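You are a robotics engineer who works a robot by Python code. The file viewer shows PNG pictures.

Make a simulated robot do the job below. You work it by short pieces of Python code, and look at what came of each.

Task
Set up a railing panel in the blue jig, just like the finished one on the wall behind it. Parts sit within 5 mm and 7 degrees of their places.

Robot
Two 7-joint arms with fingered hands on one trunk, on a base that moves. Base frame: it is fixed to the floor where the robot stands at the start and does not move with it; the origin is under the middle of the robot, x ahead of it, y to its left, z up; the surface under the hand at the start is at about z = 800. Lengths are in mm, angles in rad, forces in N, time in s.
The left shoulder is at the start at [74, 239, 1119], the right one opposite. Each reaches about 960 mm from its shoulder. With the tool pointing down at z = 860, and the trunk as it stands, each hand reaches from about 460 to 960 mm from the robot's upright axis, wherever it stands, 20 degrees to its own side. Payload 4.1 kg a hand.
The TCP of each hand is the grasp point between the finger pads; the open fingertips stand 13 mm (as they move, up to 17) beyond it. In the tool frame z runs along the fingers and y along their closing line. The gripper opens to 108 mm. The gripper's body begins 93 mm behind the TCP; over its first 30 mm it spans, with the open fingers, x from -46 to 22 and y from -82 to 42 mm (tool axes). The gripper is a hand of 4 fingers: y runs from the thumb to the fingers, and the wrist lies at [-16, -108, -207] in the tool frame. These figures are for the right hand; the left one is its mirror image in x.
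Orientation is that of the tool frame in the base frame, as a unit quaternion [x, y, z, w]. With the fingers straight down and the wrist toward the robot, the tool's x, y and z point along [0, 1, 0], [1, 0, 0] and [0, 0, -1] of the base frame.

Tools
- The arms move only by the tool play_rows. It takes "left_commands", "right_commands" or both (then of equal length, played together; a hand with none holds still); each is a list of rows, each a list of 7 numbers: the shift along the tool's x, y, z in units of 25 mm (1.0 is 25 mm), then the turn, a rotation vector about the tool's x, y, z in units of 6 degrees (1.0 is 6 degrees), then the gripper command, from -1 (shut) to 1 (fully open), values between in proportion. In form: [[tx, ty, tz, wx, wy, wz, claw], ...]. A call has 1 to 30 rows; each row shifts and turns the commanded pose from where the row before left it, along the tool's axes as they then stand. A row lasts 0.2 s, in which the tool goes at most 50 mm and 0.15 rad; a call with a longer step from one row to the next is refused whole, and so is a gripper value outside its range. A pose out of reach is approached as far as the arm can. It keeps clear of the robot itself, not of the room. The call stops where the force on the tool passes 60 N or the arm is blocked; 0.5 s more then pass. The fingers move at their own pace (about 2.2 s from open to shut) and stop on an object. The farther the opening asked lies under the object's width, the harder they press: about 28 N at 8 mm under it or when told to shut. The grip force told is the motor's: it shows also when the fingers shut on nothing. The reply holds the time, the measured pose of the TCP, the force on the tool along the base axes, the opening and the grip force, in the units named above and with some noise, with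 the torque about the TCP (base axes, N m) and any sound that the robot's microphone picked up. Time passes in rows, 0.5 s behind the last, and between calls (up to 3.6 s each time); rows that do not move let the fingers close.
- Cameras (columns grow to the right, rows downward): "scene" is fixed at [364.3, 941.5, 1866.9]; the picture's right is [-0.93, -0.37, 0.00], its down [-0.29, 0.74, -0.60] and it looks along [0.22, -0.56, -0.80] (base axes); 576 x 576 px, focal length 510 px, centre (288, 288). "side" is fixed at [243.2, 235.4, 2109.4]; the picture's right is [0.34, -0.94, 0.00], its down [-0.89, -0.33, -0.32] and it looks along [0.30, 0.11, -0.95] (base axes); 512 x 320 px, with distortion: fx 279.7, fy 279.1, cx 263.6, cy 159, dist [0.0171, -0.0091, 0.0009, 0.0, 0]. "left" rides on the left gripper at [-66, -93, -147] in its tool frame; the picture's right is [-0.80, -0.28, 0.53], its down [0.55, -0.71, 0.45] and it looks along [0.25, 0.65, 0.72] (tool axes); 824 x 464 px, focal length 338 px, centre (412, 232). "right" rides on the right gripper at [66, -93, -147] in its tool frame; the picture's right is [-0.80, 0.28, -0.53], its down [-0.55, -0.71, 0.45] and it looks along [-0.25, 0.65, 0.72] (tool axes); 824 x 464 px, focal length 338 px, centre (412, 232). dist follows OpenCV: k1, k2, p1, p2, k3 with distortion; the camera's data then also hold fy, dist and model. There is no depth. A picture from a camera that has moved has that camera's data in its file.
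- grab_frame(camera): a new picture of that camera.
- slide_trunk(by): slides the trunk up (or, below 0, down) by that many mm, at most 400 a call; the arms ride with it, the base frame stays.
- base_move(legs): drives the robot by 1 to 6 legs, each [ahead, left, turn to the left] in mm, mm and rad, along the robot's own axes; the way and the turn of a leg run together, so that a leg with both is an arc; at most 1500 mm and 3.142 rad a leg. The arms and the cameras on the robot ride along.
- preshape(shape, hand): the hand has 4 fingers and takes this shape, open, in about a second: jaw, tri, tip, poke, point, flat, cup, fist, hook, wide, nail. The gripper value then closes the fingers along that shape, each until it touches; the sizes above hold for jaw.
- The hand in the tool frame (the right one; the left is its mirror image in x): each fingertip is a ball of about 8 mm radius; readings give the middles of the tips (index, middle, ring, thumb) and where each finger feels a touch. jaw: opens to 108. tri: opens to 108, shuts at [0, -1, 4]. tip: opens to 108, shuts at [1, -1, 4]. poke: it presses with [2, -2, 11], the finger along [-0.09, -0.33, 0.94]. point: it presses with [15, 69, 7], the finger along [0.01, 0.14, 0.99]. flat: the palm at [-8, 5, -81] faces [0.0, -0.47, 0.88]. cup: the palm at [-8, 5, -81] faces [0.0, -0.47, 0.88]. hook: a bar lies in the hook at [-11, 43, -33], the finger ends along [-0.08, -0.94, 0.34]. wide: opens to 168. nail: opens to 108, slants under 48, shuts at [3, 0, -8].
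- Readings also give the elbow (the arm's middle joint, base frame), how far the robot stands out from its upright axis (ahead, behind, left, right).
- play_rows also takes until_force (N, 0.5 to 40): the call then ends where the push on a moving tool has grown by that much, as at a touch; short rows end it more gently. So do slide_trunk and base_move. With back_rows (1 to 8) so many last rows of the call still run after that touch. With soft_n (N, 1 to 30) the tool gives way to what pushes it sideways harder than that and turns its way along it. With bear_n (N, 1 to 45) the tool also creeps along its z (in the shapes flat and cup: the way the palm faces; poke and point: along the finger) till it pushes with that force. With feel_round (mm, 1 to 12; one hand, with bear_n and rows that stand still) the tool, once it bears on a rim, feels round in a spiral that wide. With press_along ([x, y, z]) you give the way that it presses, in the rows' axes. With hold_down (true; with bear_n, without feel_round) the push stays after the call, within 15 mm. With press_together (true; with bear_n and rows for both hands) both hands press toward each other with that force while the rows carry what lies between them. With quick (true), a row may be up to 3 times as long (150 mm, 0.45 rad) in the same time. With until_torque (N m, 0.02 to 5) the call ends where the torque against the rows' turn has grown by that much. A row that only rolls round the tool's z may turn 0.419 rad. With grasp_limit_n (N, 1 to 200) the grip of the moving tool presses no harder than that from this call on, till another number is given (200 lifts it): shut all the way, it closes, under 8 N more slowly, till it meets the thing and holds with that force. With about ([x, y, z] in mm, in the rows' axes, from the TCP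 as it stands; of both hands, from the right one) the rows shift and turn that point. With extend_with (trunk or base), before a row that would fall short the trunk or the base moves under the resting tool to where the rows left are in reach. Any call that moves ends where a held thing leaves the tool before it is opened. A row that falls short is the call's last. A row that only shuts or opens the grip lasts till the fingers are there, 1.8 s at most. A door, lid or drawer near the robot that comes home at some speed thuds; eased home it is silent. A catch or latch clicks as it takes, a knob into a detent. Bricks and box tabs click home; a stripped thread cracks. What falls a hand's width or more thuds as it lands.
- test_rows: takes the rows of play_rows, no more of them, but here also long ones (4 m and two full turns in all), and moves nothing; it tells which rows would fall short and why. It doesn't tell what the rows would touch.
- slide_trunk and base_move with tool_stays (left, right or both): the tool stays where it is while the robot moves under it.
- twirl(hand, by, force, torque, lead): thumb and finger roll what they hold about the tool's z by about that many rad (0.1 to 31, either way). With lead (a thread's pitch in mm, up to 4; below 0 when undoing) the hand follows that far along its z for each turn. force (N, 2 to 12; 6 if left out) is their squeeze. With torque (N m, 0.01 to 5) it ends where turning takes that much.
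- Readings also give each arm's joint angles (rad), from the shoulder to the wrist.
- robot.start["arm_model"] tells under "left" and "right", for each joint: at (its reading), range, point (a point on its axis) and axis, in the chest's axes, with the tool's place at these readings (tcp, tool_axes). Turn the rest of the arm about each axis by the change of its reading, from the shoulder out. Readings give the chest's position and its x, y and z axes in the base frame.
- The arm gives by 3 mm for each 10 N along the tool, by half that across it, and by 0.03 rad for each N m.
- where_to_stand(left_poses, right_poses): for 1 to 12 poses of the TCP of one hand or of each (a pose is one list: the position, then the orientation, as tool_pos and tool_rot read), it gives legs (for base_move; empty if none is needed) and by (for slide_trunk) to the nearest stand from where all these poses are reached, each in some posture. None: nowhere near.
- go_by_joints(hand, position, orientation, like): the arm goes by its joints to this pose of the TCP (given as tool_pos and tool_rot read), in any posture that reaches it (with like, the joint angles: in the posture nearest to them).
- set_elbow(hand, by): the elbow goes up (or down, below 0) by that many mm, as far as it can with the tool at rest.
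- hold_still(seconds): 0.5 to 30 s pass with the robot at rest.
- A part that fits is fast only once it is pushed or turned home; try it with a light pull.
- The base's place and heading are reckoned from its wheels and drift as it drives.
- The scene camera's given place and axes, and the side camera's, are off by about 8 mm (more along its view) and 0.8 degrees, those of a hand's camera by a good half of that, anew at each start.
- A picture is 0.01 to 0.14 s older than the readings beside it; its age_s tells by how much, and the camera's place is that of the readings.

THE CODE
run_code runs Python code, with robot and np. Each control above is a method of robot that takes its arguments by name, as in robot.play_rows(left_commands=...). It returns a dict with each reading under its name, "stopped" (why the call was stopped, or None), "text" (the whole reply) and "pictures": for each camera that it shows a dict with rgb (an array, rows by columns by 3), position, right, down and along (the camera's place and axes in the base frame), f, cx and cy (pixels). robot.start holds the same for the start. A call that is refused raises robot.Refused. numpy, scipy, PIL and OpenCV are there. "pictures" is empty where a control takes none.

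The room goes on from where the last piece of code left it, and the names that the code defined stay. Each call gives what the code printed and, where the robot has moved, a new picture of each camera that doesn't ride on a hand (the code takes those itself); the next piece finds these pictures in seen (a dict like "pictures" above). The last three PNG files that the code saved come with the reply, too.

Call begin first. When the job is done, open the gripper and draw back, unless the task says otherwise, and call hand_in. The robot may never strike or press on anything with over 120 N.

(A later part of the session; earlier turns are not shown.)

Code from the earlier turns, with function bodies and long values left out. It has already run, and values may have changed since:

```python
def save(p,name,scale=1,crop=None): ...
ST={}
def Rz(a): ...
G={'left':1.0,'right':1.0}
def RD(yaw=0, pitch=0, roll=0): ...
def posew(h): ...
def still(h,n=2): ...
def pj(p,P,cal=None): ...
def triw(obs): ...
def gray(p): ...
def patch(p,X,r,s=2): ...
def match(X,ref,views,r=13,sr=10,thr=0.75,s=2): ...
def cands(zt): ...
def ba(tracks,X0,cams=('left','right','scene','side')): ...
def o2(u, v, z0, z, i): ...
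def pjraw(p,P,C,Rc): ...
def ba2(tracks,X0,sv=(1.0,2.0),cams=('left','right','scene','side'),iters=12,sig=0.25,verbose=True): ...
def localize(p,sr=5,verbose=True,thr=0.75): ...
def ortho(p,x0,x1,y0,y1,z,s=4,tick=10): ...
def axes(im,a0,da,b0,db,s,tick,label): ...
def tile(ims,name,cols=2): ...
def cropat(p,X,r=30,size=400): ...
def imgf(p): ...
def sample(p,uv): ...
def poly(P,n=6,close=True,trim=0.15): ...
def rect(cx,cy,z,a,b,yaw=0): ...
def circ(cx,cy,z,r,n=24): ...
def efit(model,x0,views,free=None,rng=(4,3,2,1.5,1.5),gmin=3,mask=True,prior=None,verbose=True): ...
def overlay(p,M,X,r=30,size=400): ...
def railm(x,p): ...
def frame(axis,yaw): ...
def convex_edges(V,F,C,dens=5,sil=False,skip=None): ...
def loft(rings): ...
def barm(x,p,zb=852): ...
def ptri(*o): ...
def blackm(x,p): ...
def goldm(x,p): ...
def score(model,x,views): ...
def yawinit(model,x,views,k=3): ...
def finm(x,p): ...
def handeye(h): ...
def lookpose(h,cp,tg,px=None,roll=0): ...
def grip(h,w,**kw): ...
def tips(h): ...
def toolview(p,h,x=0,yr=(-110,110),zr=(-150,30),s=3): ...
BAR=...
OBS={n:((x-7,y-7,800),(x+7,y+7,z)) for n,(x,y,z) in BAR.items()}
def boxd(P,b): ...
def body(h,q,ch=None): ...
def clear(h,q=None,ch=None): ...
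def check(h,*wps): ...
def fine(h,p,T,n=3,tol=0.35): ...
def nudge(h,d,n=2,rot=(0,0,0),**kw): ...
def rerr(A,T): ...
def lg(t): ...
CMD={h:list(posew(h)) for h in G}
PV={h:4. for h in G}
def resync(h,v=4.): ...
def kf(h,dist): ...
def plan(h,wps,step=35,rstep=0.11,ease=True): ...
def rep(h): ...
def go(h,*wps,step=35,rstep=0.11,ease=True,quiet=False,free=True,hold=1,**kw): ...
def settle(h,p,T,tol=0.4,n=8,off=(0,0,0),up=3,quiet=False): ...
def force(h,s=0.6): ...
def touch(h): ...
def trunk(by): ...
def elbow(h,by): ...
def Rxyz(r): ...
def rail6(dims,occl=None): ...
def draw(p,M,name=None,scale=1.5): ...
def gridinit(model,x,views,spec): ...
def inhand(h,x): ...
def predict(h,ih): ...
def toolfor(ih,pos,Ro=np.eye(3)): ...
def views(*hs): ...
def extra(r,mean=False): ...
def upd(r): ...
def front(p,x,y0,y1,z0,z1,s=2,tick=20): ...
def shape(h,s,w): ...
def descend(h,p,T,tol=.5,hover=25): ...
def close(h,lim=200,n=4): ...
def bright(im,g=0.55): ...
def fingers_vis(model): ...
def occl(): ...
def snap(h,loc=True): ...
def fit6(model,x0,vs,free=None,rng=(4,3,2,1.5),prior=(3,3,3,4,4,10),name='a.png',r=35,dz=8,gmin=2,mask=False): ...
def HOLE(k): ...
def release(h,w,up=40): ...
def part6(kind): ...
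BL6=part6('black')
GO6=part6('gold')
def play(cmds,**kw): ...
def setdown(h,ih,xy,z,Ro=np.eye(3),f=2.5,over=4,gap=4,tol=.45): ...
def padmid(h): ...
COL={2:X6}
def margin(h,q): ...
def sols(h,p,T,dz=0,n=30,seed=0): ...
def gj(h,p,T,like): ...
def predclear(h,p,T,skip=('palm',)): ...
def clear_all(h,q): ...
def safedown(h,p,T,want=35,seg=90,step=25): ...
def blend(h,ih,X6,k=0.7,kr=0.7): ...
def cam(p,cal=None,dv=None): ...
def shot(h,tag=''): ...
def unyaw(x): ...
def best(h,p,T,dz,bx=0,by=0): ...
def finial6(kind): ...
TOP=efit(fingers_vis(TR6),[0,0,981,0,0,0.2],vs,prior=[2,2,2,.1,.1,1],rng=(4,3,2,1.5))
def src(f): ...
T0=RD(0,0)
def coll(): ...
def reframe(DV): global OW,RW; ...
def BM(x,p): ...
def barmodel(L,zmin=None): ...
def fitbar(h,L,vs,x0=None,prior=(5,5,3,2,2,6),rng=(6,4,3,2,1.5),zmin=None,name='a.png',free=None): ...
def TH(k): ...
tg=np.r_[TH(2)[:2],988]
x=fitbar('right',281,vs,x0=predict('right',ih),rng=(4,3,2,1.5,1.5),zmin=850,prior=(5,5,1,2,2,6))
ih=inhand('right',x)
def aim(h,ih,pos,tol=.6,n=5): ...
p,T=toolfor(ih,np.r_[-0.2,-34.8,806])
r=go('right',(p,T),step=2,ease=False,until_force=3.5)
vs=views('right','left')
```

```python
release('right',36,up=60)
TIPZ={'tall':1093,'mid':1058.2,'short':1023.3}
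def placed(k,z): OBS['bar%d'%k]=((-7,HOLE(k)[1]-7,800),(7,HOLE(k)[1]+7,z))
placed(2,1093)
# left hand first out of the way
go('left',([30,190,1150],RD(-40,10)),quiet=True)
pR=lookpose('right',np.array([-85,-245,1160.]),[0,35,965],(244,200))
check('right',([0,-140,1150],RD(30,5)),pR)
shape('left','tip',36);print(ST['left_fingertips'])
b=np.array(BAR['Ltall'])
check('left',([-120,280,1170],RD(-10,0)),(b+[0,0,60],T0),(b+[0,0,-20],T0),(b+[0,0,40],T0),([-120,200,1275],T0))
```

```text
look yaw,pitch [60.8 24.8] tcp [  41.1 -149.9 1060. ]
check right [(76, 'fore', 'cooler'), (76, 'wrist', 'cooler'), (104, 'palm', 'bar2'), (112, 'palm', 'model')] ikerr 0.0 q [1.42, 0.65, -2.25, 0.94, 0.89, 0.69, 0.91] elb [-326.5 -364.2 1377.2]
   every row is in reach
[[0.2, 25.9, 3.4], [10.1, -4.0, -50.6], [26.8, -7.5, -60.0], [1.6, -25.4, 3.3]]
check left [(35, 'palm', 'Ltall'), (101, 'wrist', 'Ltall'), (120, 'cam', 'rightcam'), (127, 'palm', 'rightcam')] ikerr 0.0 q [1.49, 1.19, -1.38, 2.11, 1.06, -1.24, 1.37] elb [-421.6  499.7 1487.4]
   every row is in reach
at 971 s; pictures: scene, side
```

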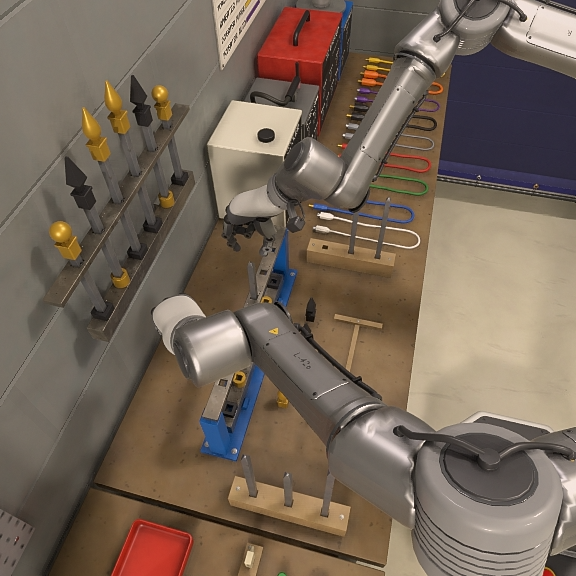

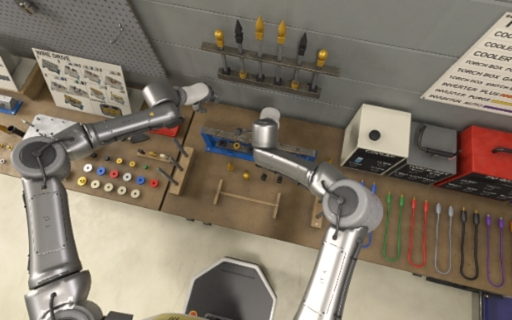

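```python
w=[([10,-120,1140],RD(20,0)),([35,-165,1075],RD(50,10))]
check('right',*w)
go('right',*w);print(ST['right_joint angles'])
def pickbar(h,name,via=None):
    b=np.array(BAR[name]);L=b[2]-812
    w=(via or [])+[(b+[0,0,55],T0)]
    if check(h,*w)<25: raise RuntimeError('near')
    go(h,*w,quiet=True)
    c=predclear(h,b+[0,0,-20],T0);print('predclear',c)
    if c[0]<25: raise RuntimeError('near')
    go(h,(b+[0,0,25],T0),step=15,quiet=True)
    v=views(h);xb=efit(fingers_vis(barm),[b[0],b[1],b[0],b[1],b[2],0,12,10,1.5],v,free=[0,1,2,3,5],prior=[1,1,1.5,1.5,2,3,1,1,1],mask=False)
    if np.abs(xb[2:4]-b[:2]).max()>2.5: raise RuntimeError('bar moved?')
    tg=np.r_[xb[2:4]-v[0]['dv'][:2]*.5,b[2]-20]+[0,-.4 if h=='right' else .3,0]
    descend(h,tg,T0,hover=30,tol=.6)
    close(h,20);t=ST[h+'_touch']
    if t[0] is None or t[3] is None or abs(ST[h+'_width']-8.5)>3: raise RuntimeError('grip?')
    p0=posew(h)[0].copy();resync(h,.5);dy=padmid(h)
    go(h,(p0+[-dy*.5,0,15],T0),step=3,quiet=True);F=force(h)[0];print('F',F)
    if abs(F[2]+3.2*L/281)>1.2: raise RuntimeError('weight?')
    go(h,(p0+[-dy*.5,0,60],T0),step=7);OBS.pop(name);return L
L=pickbar('left','Ltall',via=[([-120,280,1170],RD(-10,0))])
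p=snap('left');save(p,'a.png')
```

```text
check right [(100, 'palm', 'model'), (104, 'palm', 'bar2')] ikerr 0.0 q [1.33, 0.78, -1.5, 1.2, 1.94, -0.47, -0.43] elb [-343.1 -404.5 1379.8]
   every row is in reach
right [  35.2 -165.6 1076.3] yaw 49.79 zax [6.58, 7.73] F [ 0.1 -0.  -0.2] w 36.5 gf 0.0 clr (104, 'palm', 'model')
[1.342, 0.794, -1.539, 1.232, 1.948, -0.431, -0.408]
check left [(106, 'palm', 'Ltall'), (144, 'palm', 'model'), (152, 'palm', 'Lmid'), (169, 'wrist', 'Ltall')] ikerr 0.0 q [1.17, 1.56, -1.59, 2.39, 0.59, -0.95, 1.51] elb [-554.1  587.8 1467.4]
   every row is in reach
predclear (101, 'wrist', 'Ltall')
loc 224 left 31 med 0.29 dv [ 1.2 -0.1 -0.4 -0.  -0.5 -0.9]
[-239.71, 324.62, -241.28, 323.0, 1093.0, 0.52, 12.0, 10.0, 1.5] n 33 mad 0.15
settle n 3 e [-0.17, 0.38, 1.3] left [-242.   323.7 1074.3] yaw 0.06 zax [0.0, 0.0] F [-0.8  0.5  0.4] w 35.7 gf 0.2 clr (39, 'palm', 'Ltall')
left [-241.9  323.7 1074.2] yaw 0.06 zax [0.16, -0.01] F [ 0.6 -0.2  1. ] w 6.4 gf 19.6 clr (39, 'palm', 'Ltall')
  tips [[-1.0, 9.7, 3.9], [9.4, -2.7, -63.2], [27.3, -4.0, -70.9], [0.0, -12.5, 3.1]] touch [[-1.1, 5.2, 3.8], None, None, [-0.6, -7.1, 3.8]]
F [ 0.1 -0.1 -3.1]
left [-240.   324.8 1133.9] yaw 0.06 zax [-0.42, -0.22] F [-0.2  0.4 -4.3] w 6.5 gf 19.9 clr (96, 'palm', 'Ltall')
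loc 225 left 33 med 0.30 dv [ 1.   0.5  0.7 -0.1 -0.4 -0.3]
at 996 s; pictures: scene, side, a.png
```

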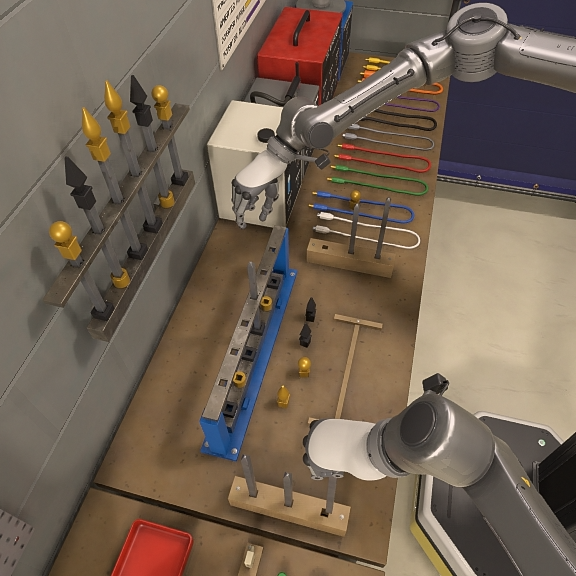

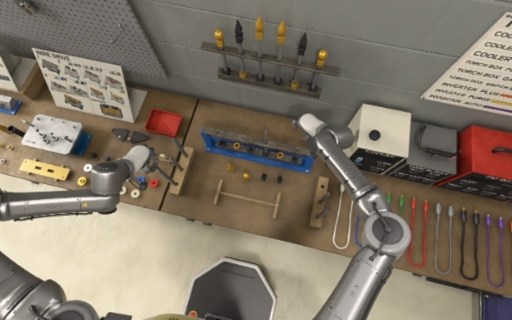

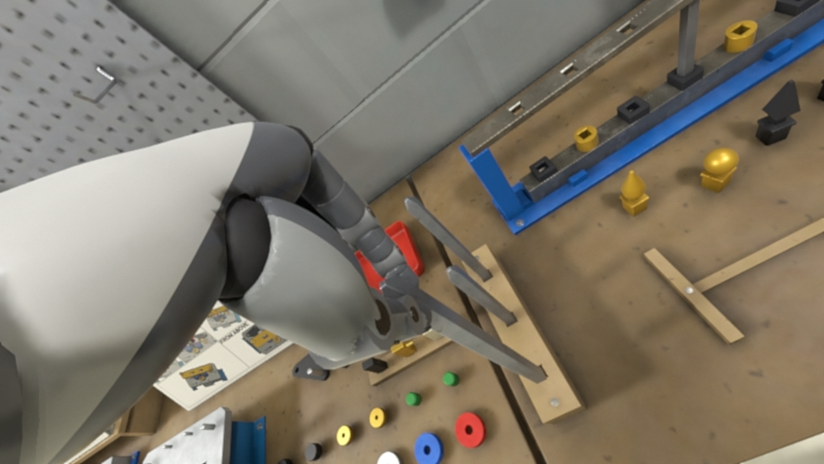

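```python
w=[([-235,245,1175],T0),([-110,140,1275],T0),([0,35.5,1275],T0)]
check('left',*w)
go('left',*w,step=20);still('left',4)
def measbar(h,L,x0=None,**kw):
    global vs
    vs=views(h,'left' if h=='right' else 'right')
    if x0 is None:
        p,T=posew(h);c=np.array([0,0,0.]);c[1]=padmid(h);x0=np.r_[p+T@(c+[0,0,L-20]),0,0,0]
        # coarse search over the two tilts
        m=fingers_vis(barmodel(L));bs=[]
        for dx in np.arange(-10,10.1,2):
            for dy in np.arange(-6,6.1,2):
                y=x0+[dx,dy,0,np.degrees(dy/(L-24)),-np.degrees(dx/(L-24)),0];s=0
                for q in vs:
                    M=m(y,q);M=M[M[:,6]>0];uv=pj(q,M[:,:3]);t=pj(q,M[:,:3]+M[:,3:6]*.5)-uv;t/=np.linalg.norm(t,axis=1,keepdims=True)+1e-9;n=np.c_[-t[:,1],t[:,0]]
                    ok=(uv[:,0]>5)&(uv[:,0]<819)&(uv[:,1]>5)&(uv[:,1]<459)
                    s+=np.sqrt(np.linalg.norm(sample(q,(uv+n)[ok])-sample(q,(uv-n)[ok]),axis=-1)).mean()
                bs.append((s,y))
        x0=max(bs,key=lambda a:a[0])[1];print('coarse',x0)
    kw.setdefault('rng',(3,3,2,1.5,1.5));kw.setdefault('prior',(5,5,.5,2,2,3))
    return fitbar(h,L,vs,x0=x0,**kw)
x=measbar('left',L)
```

```text
check left [(130, 'palm', 'model'), (187, 'palm', 'wall'), (195, 'palm', 'Lmid'), (200, 'palm', 'Lshort')] ikerr 0.0 q [1.64, 0.66, -1.47, 1.51, 1.12, -1.2, 1.32] elb [-320.4  321.6 1486.7]
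   every row is in reach
left [  -1.    34.  1274.7] yaw -0.10 zax [0.09, 0.08] F [ 0.   0.4 -3.1] w 6.7 gf 20.1 clr (134, 'palm', 'model')
loc 226 left 21 med 0.18 dv [ 0.5  0.6 -1.   1.1 -0.3 -1.3]
loc 227 right 32 med 0.15 dv [ 0.4  0.6 -0.2  0.5 -0.5  0.2]
coarse [  -9.6   32.1 1013.4   -0.4    1.8    0. ]
[-8.99, 33.22, 1011.3, -0.22, 1.4, 0.3] n 127 mad 0.13
  top [  -2.1   34.3 1292.2] tcp [  -0.9   33.8 1274.4]
at 1005 s; pictures: scene, side, a.png
```

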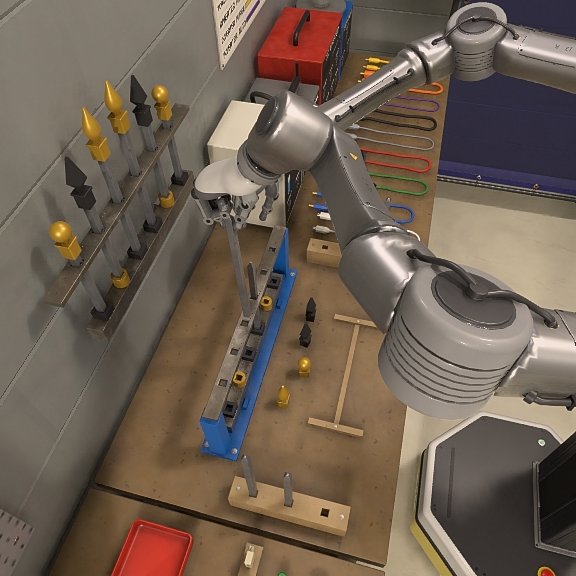

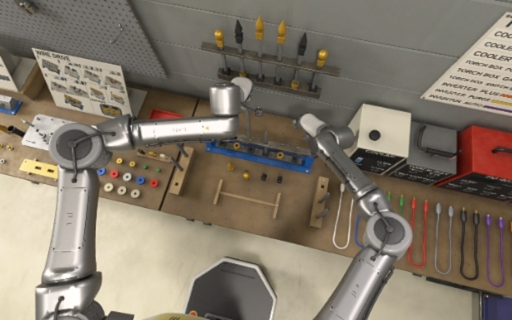

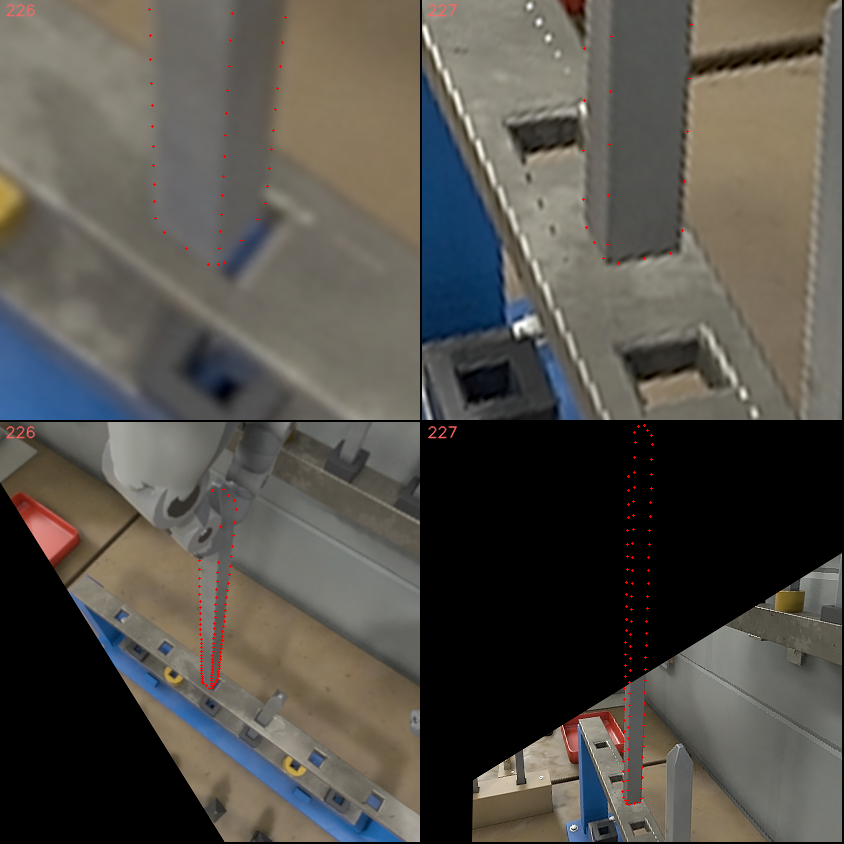

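```python
def align(h,L,k,x,z=986,tol=.9,n=3):
    for i in range(n):
        ih=inhand(h,x);p,T=toolfor(ih,np.r_[TH(k)[:2],z]);go(h,(p+[0,0,3],T),step=8,quiet=True);aim(h,ih,np.r_[TH(k)[:2],z],n=3);still(h,2)
        x=measbar(h,L,predict(h,ih));e=x[:2]-TH(k)[:2];print('  err',e)
        if np.abs(e).max()<tol and abs(x[5])<4: return x
    raise RuntimeError('not aligned')
def through(h,L,k,x):
    ih=inhand(h,x);p,T=posew(h);CMD[h]=[p,T];PV[h]=.5
    r=go(h,(p+[0,0,966-x[2]],T),step=2,ease=False,until_force=3,quiet=True)
    if r['stopped']: print(predict(h,ih),force(h)[0]);raise RuntimeError('stopped at top rail')
    zc=847.2+(22 if k in(1,4) else 14)
    p,T=toolfor(ih,np.r_[(TH(k)[:2]+COL[k][:2])/2,zc+9]);r=go(h,(p,T),step=5,ease=False,until_force=3,quiet=True)
    if r['stopped']: print(predict(h,ih),force(h)[0]);raise RuntimeError('stopped between')
    still(h,2);x=measbar(h,L,predict(h,ih),zmin=zc-3);print('  collar err',x[:2]-COL[k][:2]);return x
x=align('left',L,3,x)
x=through('left',L,3,x)
```

```text
aim 1 [ -1.   35.8 985.7  -0.    0.2  -0. ]
loc 228 left 18 med 0.13 dv [ 0.3  0.1 -1.   0.2 -0.  -0.4]
loc 229 right 33 med 0.16 dv [ 0.5  0.5 -0.3  0.5 -0.4  0.3]
[-2.08, 35.86, 983.99, 0.03, 0.2, -0.42] n 135 mad 0.12
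  top [  -1.1   35.7 1265. ] tcp [   1.4   35.6 1248.9]
  err [-0.8  0.5]
loc 230 left 20 med 0.13 dv [-0.7  0.1 -0.4 -0.7  1.1  0.1]
loc 231 right 28 med 0.14 dv [ 0.3  0.7 -0.1  0.1 -0.5 -0.1]
[-2.65, 35.46, 872.63, -0.1, 0.54, -0.06] n 131 mad 0.11
  top [  -0.    35.9 1153.6] tcp [   1.1   35.6 1135.5]
  collar err [-2.  -0.7]
at 1017 s; pictures: scene, side, a.png
```

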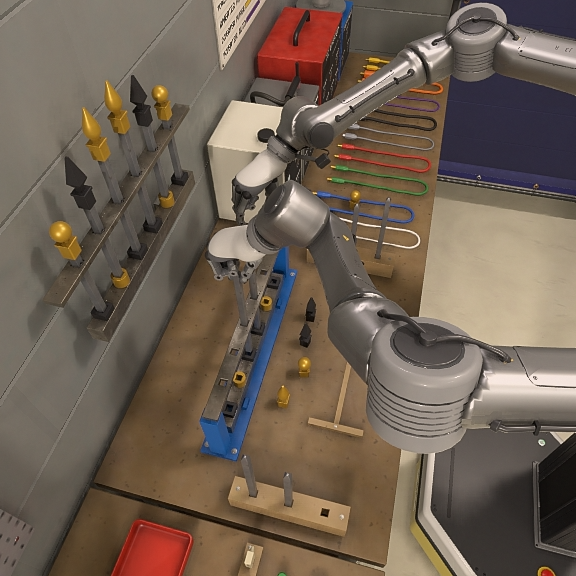

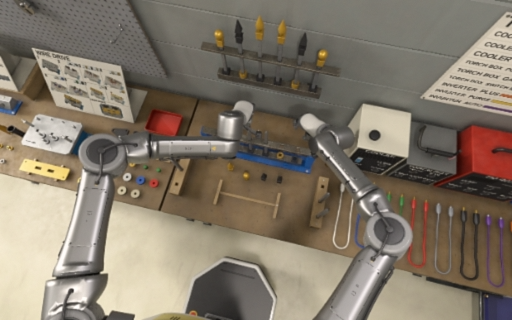

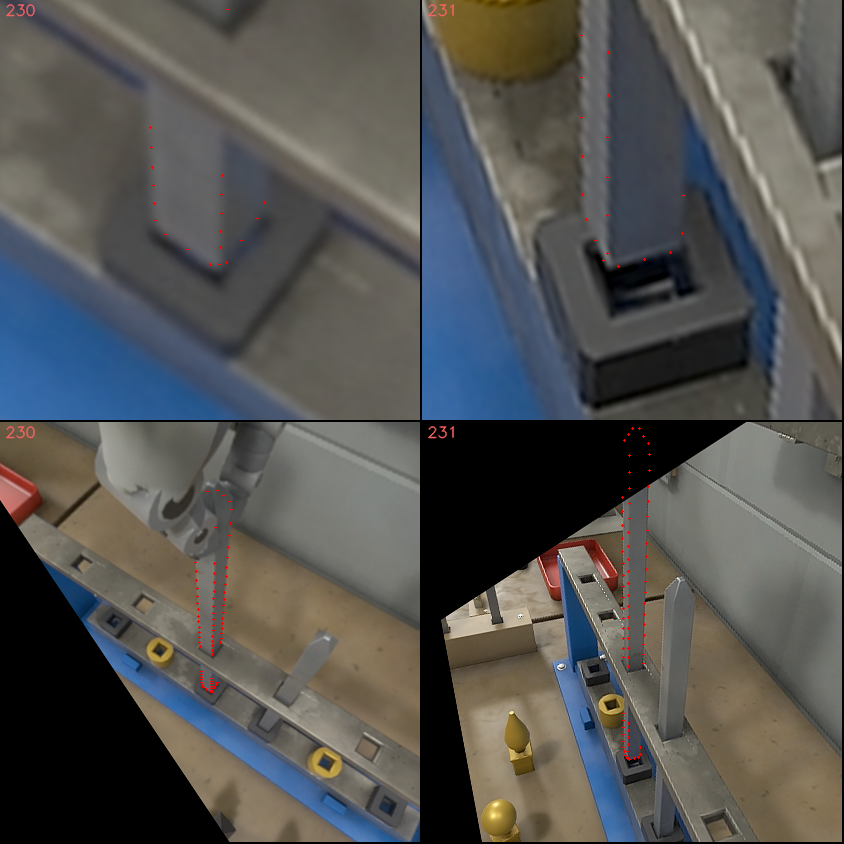

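```python
def seat(h,L,k,x,tol=1.2):
    zc=847.2+(22 if k in(1,4) else 14);tg=(COL[k][:2]+HOLE(k)[:2])/2
    for i in range(4):
        e=x[:2]-tg
        if np.abs(e).max()<tol: break
        ih=inhand(h,x);aim(h,ih,np.r_[tg,zc+7],tol=.8,n=3);still(h,2);x=measbar(h,L,predict(h,ih),zmin=zc-3);print('  collar err',x[:2]-tg)
    else: raise RuntimeError('not over collar')
    ih=inhand(h,x);p,T=posew(h);CMD[h]=[p,T];PV[h]=.5
    r=go(h,(p+[0,0,zc-8-x[2]],T),step=2,ease=False,until_force=3.5,quiet=True)
    if not r['stopped']:
        p,T=toolfor(ih,np.r_[HOLE(k)[:2]+[-.3,0],807]);r=go(h,(p,T),step=2,ease=False,until_force=3.5,quiet=True)
    y=predict(h,ih);print('foot',y,'F',force(h)[0])
    v=views(h,'left' if h=='right' else 'right');tile([cropat(p,[*HOLE(k)[:2],z],40,420) for z in(860,980) for p in v],'a.png',2)
    return y
y=seat('left',L,3,x)
```

```text
aim 2 [ -0.6  34.6 867.3   0.1   0.1   0.1]
loc 232 left 23 med 0.17 dv [ 0.1  0.8  0.4  0.1 -0.4 -1.1]
loc 233 right 27 med 0.13 dv [ 0.4  0.7 -0.2 -0.1 -0.6  0.1]
[-1.59, 35.18, 867.85, -0.01, 0.24, 0.02] n 124 mad 0.13
  top [  -0.4   35.3 1148.8] tcp [   1.2   33.9 1130.2]
  collar err [-1.2 -0.3]
  >> stopped in row 7 (left hand): the force on the tool changed by as much as was asked; the commanded pose now lies on the row's line, as far along as the tool got
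foot [ -2.5  35.8 847.2  -0.    0.2   0. ] F [-0.8  0.9 -1.9]
loc 234 left 23 med 0.13 dv [ 0.6  0.5  0.3 -0.3 -1.   1.9]
loc 235 right 26 med 0.14 dv [ 0.3  0.8 -0.2 -0.4 -0.7  0.1]
at 1026 s; pictures: scene, side, a.png
```

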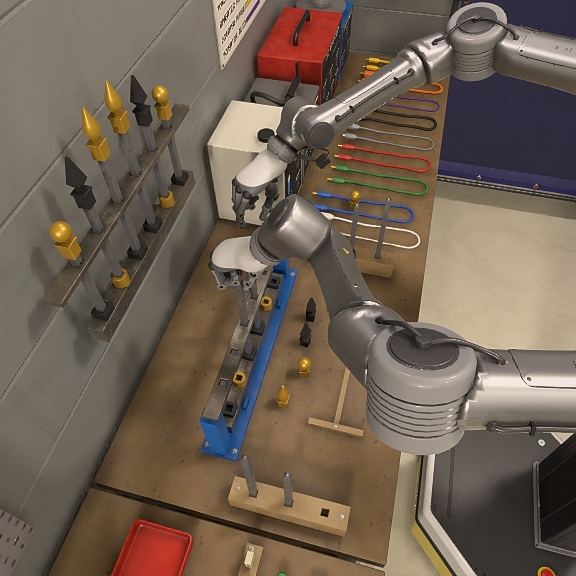

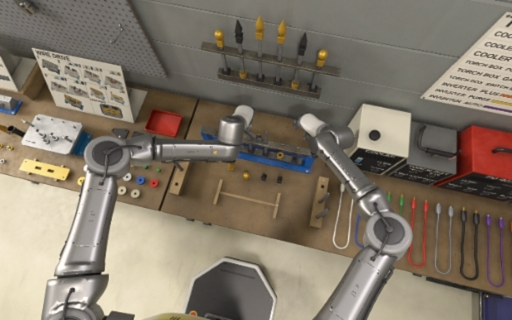

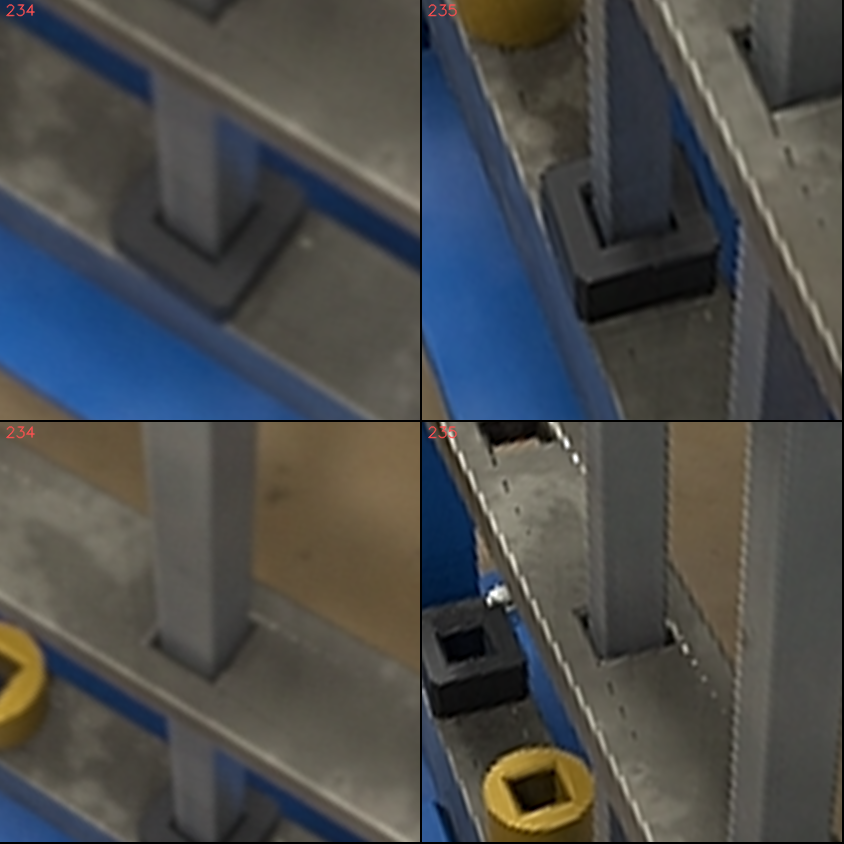

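```python
def reseat(h,L,k,y):
    zc=847.2+(22 if k in(1,4) else 14)
    x=measbar(h,L,y,zmin=zc+3,prior=(5,5,.1,2,2,3));ih=inhand(h,x)
    for i in range(4):
        tg=HOLE(k)[:2]+(np.random.randn(2)*.5 if i else 0)
        aim(h,ih,np.r_[tg,850.5],tol=.7,n=3)
        p,T=posew(h);CMD[h]=[p,T];PV[h]=.5
        r=go(h,(p+[0,0,-12],T),step=1.5,ease=False,until_force=3.5,quiet=True)
        if not r['stopped']: break
    else: raise RuntimeError('no entry')
    p,T=toolfor(ih,np.r_[HOLE(k)[:2]+[-.3,0],807]);r=go(h,(p,T),step=2,ease=False,until_force=3.5,quiet=True)
    y=predict(h,ih);print('foot',y,'F',force(h)[0])
    v=views(h,'left' if h=='right' else 'right');tile([cropat(p,[*HOLE(k)[:2],z],40,420) for z in(860,980) for p in v],'a.png',2)
    return y
y=reseat('left',L,3,y)
```

```text
loc 236 left 24 med 0.14 dv [ 0.6  0.5  0.2 -0.3 -0.9  2. ]
loc 237 right 25 med 0.15 dv [ 0.3  0.8 -0.2 -0.3 -0.7  0.1]
[-0.09, 35.07, 847.15, -0.17, -0.34, -2.23] n 107 mad 0.13
  top [  -1.7   35.9 1128.1] tcp [   0.3   34.5 1109.5]
aim 2 [  0.6  33.4 850.1  -0.3   0.2   0.4]
  >> stopped in row 4 (left hand): the force on the tool changed by as much as was asked; the commanded pose now lies on the row's line, as far along as the tool got
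aim 2 [  1.1  34.5 850.1  -0.2  -0.2  -0.2]
  >> stopped in row 4 (left hand): the force on the tool changed by as much as was asked; the commanded pose now lies on the row's line, as far along as the tool got
aim 2 [  1.6  35.  849.9  -0.   -0.2   0.2]
  >> stopped in row 5 (left hand): the force on the tool changed by as much as was asked; the commanded pose now lies on the row's line, as far along as the tool got
aim 2 [ -2.   35.6 849.9  -0.    0.1  -0.1]
  >> stopped in row 5 (left hand): the force on the tool changed by as much as was asked; the commanded pose now lies on the row's line, as far along as the tool got
Traceback (most recent call last):
  File "code115", line 15, in <module>
    y=reseat('left',L,3,y)
  File "code115", line 10, in reseat
    else: raise RuntimeError('no entry')
          ^^^^^^^^^^^^^^^^^^^^^^^^^^^^^^
RuntimeError: no entry
at 1044 s; pictures: scene, side, a.png
```

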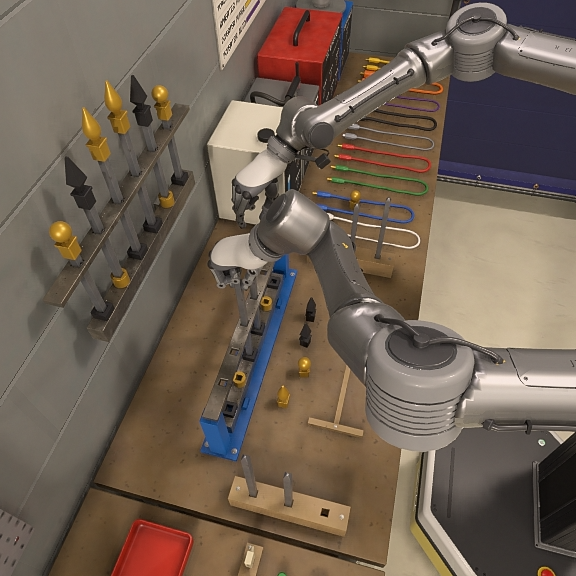

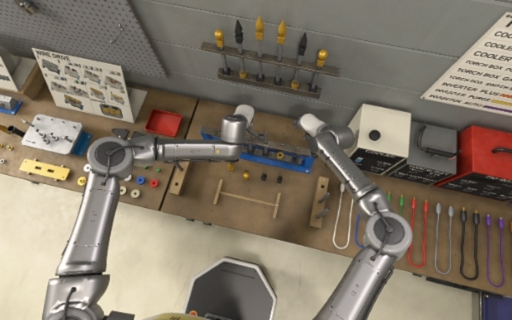

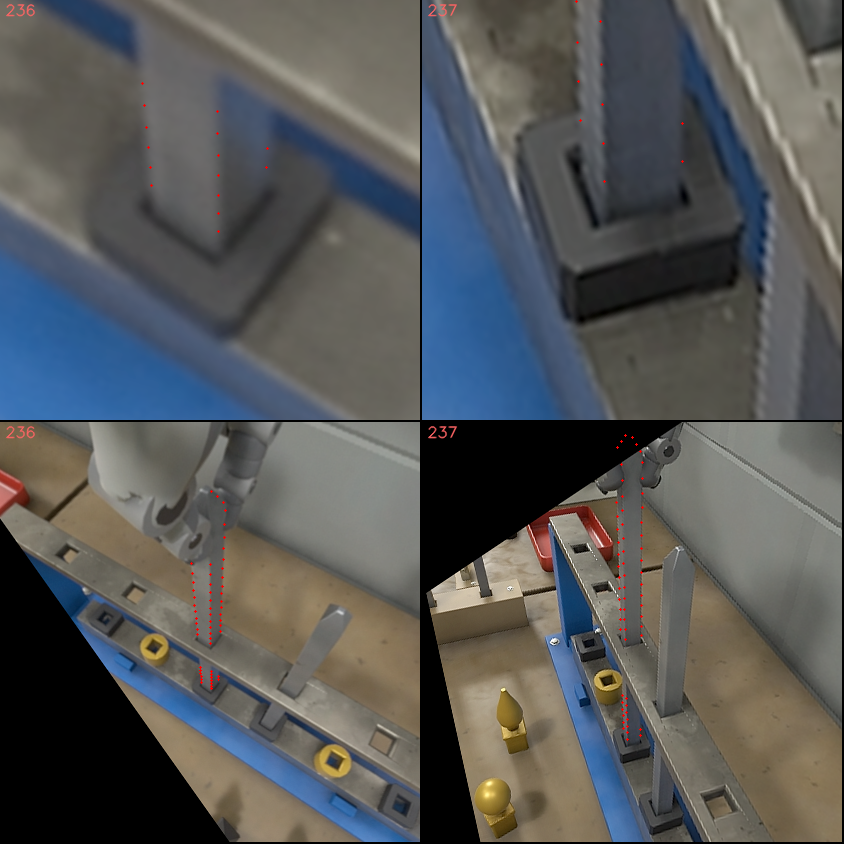

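```python
rep('left');print(ST['left_touch'],ST['left_fingertips'])
x=measbar('left',L,np.r_[0,35,847.2,0,0,0],zmin=864,prior=(5,5,.1,2,2,5),name='b.png')
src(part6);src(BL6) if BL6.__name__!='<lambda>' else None
c=fit6(BL6,COL[3],vs,free=[0,1,5],prior=(3,3,3,4,4,10),name='a.png',r=25,dz=8)
```

```text
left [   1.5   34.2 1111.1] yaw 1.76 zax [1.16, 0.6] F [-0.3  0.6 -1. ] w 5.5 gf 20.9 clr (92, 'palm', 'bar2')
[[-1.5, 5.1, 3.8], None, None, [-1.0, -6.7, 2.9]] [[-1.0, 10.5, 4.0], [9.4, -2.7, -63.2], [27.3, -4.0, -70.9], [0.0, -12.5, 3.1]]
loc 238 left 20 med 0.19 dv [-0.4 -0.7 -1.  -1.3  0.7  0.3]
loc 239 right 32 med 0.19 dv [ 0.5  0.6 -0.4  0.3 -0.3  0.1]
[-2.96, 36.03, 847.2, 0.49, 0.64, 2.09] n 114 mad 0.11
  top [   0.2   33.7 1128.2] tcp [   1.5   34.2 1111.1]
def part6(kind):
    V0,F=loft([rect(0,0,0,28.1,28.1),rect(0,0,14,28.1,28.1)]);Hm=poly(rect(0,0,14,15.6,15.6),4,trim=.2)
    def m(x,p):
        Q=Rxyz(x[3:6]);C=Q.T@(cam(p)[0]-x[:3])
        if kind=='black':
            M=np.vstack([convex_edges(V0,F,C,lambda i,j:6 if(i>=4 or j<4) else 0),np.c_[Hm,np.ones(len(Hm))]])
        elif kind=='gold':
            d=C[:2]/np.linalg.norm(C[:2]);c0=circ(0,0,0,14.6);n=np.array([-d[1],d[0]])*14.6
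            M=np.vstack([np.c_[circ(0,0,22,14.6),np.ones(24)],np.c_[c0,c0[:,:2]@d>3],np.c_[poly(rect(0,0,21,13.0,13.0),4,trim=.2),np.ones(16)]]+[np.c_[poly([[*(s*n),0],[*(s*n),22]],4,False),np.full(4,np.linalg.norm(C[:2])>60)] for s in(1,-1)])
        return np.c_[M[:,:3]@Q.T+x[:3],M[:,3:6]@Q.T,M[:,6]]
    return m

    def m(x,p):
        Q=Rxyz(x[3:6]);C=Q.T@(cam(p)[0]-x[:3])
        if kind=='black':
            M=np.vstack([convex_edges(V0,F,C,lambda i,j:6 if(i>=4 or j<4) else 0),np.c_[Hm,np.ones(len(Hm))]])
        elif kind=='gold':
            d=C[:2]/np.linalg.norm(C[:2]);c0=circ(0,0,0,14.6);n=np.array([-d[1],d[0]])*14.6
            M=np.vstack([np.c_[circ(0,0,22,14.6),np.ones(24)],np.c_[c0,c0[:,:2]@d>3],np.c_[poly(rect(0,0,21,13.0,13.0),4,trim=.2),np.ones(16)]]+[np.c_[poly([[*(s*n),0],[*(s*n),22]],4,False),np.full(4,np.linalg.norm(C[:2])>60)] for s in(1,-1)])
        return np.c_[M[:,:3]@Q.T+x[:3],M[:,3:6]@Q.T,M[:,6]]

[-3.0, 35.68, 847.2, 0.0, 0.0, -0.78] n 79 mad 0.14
at 1044 s; pictures: b.png, a.png
```

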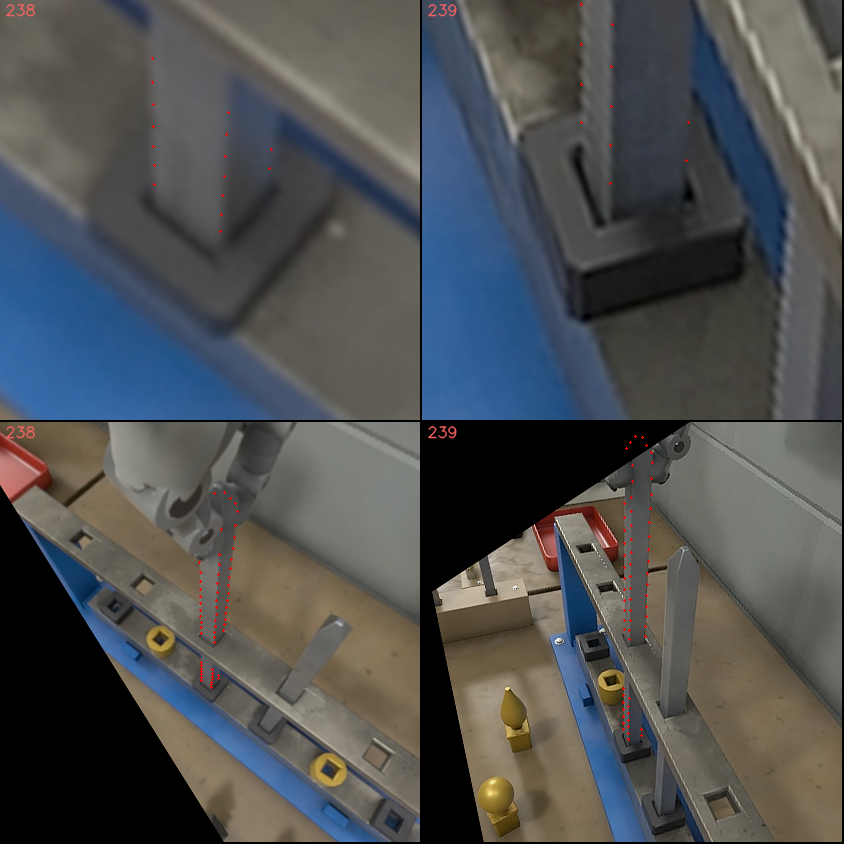

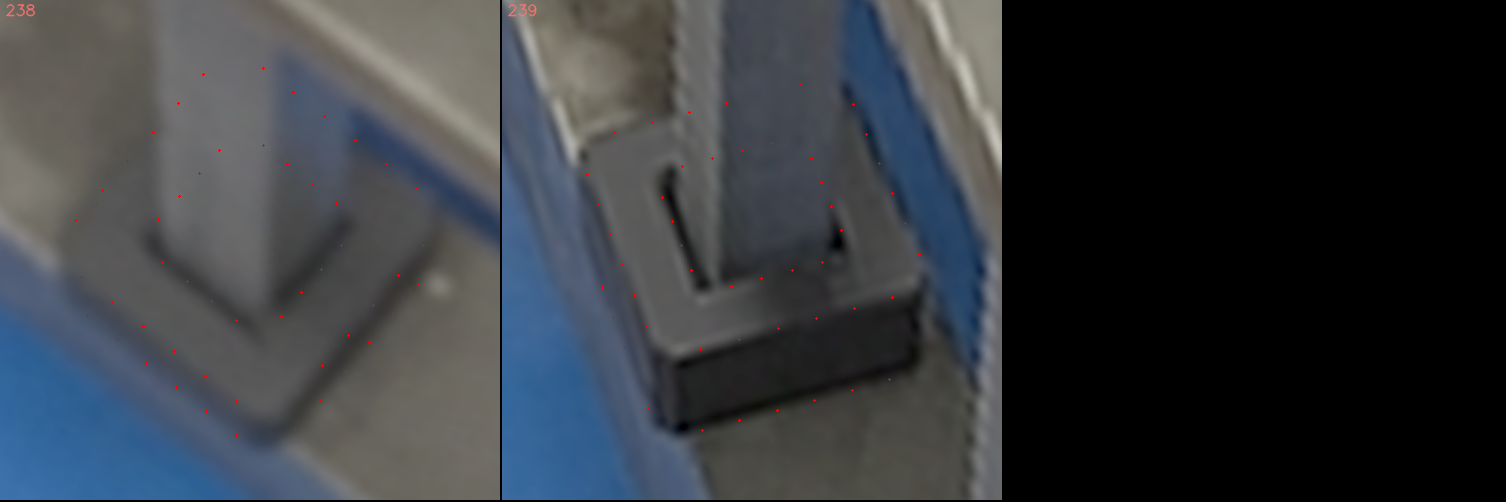

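```python
import io,contextlib
def quiet(f,*a,**k):
    with contextlib.redirect_stdout(io.StringIO()): return f(*a,**k)
def servo(h,L,x,tg,z,tol=.55,n=10,zmin=None,col=None):
    # bring the foot to tg at height z by sight
    for i in range(n):
        ih=inhand(h,x);p,T=toolfor(ih,np.r_[tg,z],Rz(np.radians(x[5]*.5)))
        resync(h,.5)
        for j in range(4):
            go(h,(p+[0,0,1.5+1.5*np.random.rand()],T),(p,T),quiet=True)
            if np.abs(predict(h,ih)[:2]-tg).max()<tol+.2: break
        still(h,1);pr=predict(h,ih)
        x=quiet(measbar,h,L,pr,zmin=zmin,prior=(5,5,.1,2,2,2),name=None);e=x[:2]-tg;s=''
        if col is not None:
            c=quiet(fit6,GO6 if col in(1,4) else BL6,np.r_[x[:2],847.2,0,0,COL[col][5]],vs,free=[0,1,5],name=None,rng=(3,2,1.5));COL[col]=c;s='collar %s'%np.round(np.r_[c[:2]-tg,c[5]],1)
        print(i,j,'pred',np.round(pr[:2]-tg,1),'seen',np.round(e,1),'z %.1f'%x[2],np.round(x[3:],1),s)
        if np.abs(e).max()<tol: return x
    raise RuntimeError('servo failed')
def tdown(d,f=3.5):
    r=upd(robot.slide_trunk(by=-d,until_force=f));extra(r);[resync(h) for h in G];return r
print(clear('right'),clear('left'))
x=servo('left',L,x,HOLE(3)[:2],850,zmin=864,col=3)
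ih=inhand('left',x);r=tdown(12);print(r['stopped'],predict('left',ih),force('left')[0])
```

```text
[(103, 'palm', 'model'), (123, 'cam', 'leftcam'), (128, 'wrist', 'cooler')] [(92, 'palm', 'bar2'), (123, 'cam', 'rightcam'), (135, 'palm', 'model')]
0 0 pred [-0.5  0.6] seen [-2.3  0.3] z 849.4 [-0.1  0.4  0.9] collar [-2.9  0.1  0.2]
1 0 pred [-0.4 -0.3] seen [-2.3  0.6] z 848.9 [0.3 0.5 0.4] collar [-2.9  0.2 -0. ]
2 1 pred [-0.3 -0.6] seen [-1.9  0.6] z 850.5 [0.2 0.4 0.6] collar [-2.7  0.1 -0.5]
3 3 pred [ 1.5 -0.8] seen [-1.4  0.3] z 849.3 [0.  0.4 0. ] collar [-2.1  0.1 -0.7]
4 3 pred [1.  0.4] seen [-2.   0.3] z 850.8 [0.1 0.6 0. ] collar [-2.   0.  -0.8]
5 3 pred [ 0.1 -0.9] seen [-1.3  0.3] z 852.3 [ 0.2  0.3 -0.1] collar [-1.8 -0.  -0.8]
6 3 pred [0.1 0.8] seen [-2.6  0.1] z 850.2 [-0.3  0.9  0.1] collar [-2.6 -0.1 -0.6]
7 1 pred [-0.3  0.1] seen [-0.4  0.7] z 849.6 [ 0.  -0.1 -0.2] collar [-1.1  0.4 -1.1]
8 0 pred [-0.7 -0.5] seen [-0.8  1. ] z 850.7 [0.4 0.  0.1] collar [-1.2  0.3 -1.3]
9 2 pred [0.3 0.7] seen [-1.1  0.2] z 849.0 [0.  0.2 0. ] collar [-1.2  0.2 -1.1]
Traceback (most recent call last):
  File "code117", line 22, in <module>
    x=servo('left',L,x,HOLE(3)[:2],850,zmin=864,col=3)
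  File "code117", line 18, in servo
    raise RuntimeError('servo failed')
RuntimeError: servo failed
at 1080 s; pictures: scene, side
```

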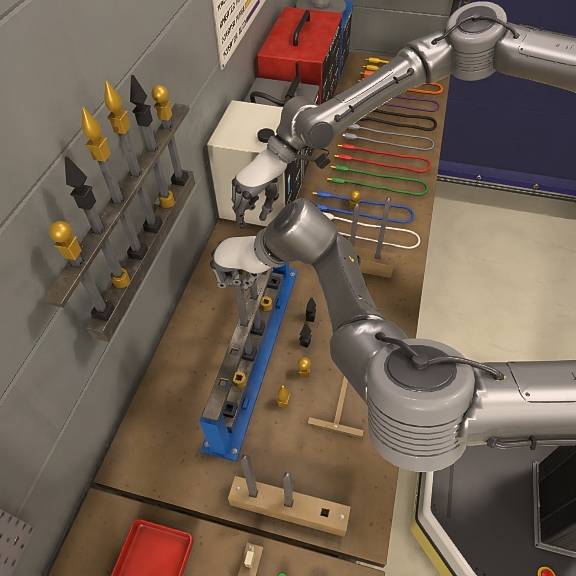

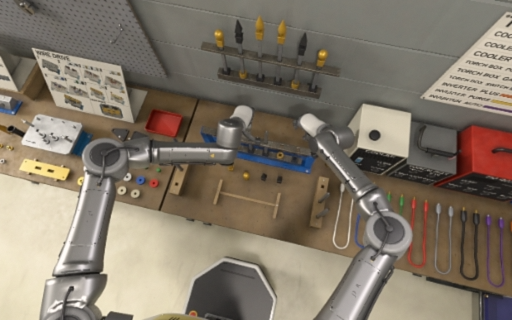

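```python
rep('left');print(ST['left_touch'],ST['left_fingertips'])
x=measbar('left',L,np.r_[-1,35,849,0,0,0],zmin=864,prior=(5,5,.1,2,2,3),name='b.png')
ih=inhand('left',x);z0=posew('left')[0][2]
r=tdown(10);print(r['stopped'],predict('left',ih),force('left')[0]);rep('left');rep('right')
```

```text
left [   0.9   34.4 1113.1] yaw -0.22 zax [5.31, -0.8] F [-0.1 -0.4 -4.1] w 5.5 gf 19.7 clr (98, 'palm', 'bar2')
[[-2.0, 5.0, 3.7], None, None, [-0.4, -6.5, 2.6]] [[-1.0, 10.5, 4.0], [9.4, -2.7, -63.2], [27.3, -4.0, -70.9], [0.0, -12.5, 3.1]]
loc 260 left 18 med 0.15 dv [ 0.1  0.5  1.4 -0.7 -1.1 -0. ]
loc 261 right 26 med 0.11 dv [ 0.4  0.7 -0.2  0.  -0.5  0.1]
[-1.16, 35.38, 848.99, 0.1, 0.17, 0.1] n 111 mad 0.11
  top [  -0.3   34.9 1130. ] tcp [   0.9   34.4 1113.1]
None [ -1.5  36.  839.5   0.1   0.2   0.3] [-0.4  0.  -3.1]
left [   0.5   35.1 1104.1] yaw -0.05 zax [5.3, -0.96] F [-1.5  0.2 -3. ] w 5.5 gf 20.0 clr (91, 'palm', 'bar2')
right [  34.6 -165.6 1065.9] yaw 49.79 zax [6.58, 7.73] F [-0.5 -0.2  0.1] w 36.5 gf 0.0 clr (104, 'palm', 'model')
at 1082 s; pictures: scene, side, b.png
```

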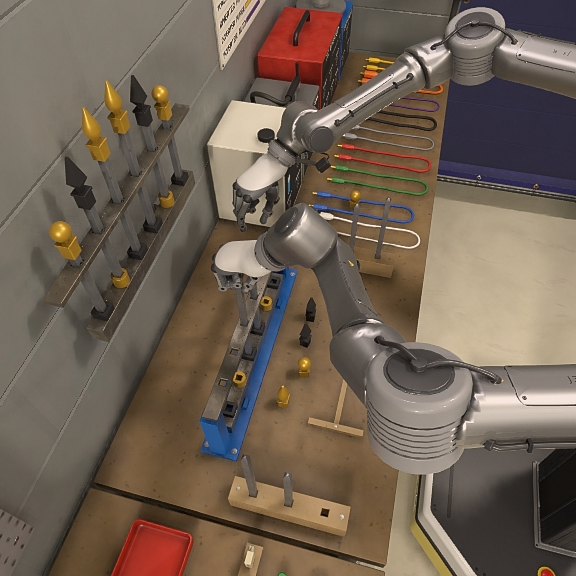

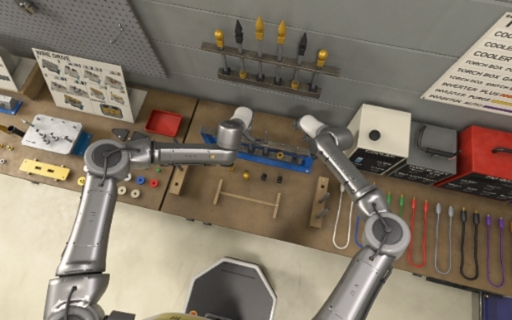

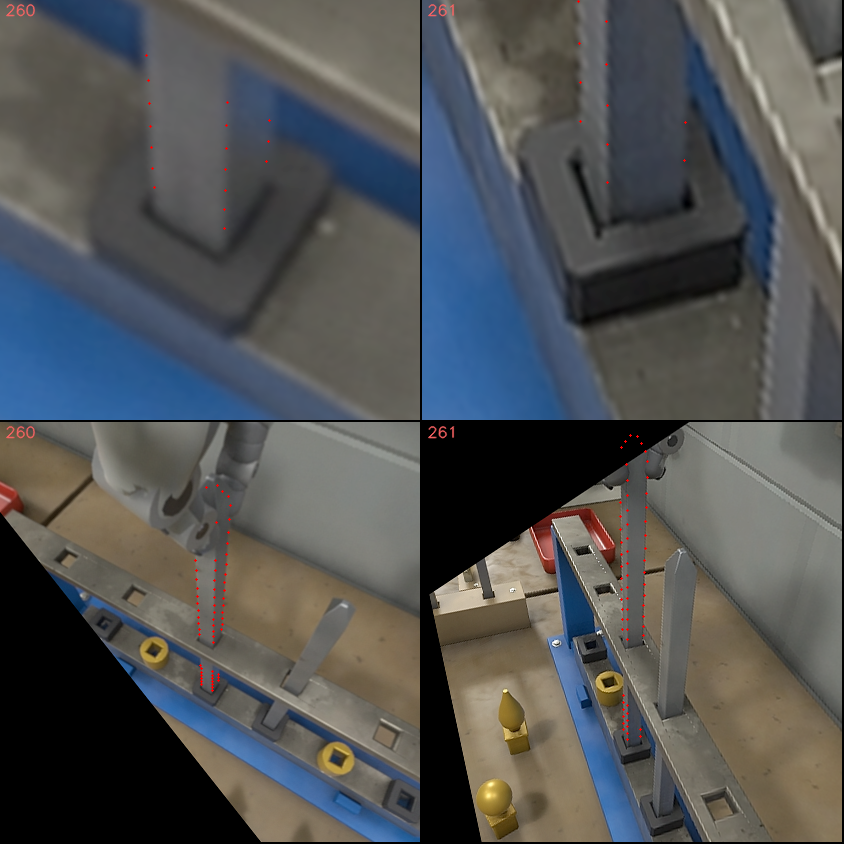

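```python
r=tdown(33);print(r['stopped'],predict('left',ih),force('left')[0])
if predict('left',ih)[2]<815:
    grip('left',36);still('left',1);trunk(40);placed(3,1093)
    go('left',(posew('left')[0]+[0,0,30],T0),step=12)
vs=views('left','right');save(vs[0],'a.png');save(vs[1],'b.png')
```

```text
>> stopped: the force on the tool changed by as much as was asked; the commanded pose is now the measured one
the force on the tool changed by as much as was asked; the commanded pose is now the measured one [ -2.4  36.  813.1  -0.1   0.2   0.3] [-0.9 -0.1 -2. ]
trunk [-915.0, 25.0] None
left [  -0.1   34.6 1146.3] yaw -0.10 zax [0.33, 0.14] F [ 0.6  0.7 -0.6] w 36.1 gf 0.0 clr (109, 'palm', 'bar3')
loc 262 left 23 med 0.16 dv [ 0.3  0.6 -0.4 -0.2 -0.5 -1.6]
loc 263 right 27 med 0.13 dv [-0.3  1.4  0.2 -0.2 -0.3  3. ]
at 1090 s; pictures: scene, side, a.png, b.png
```

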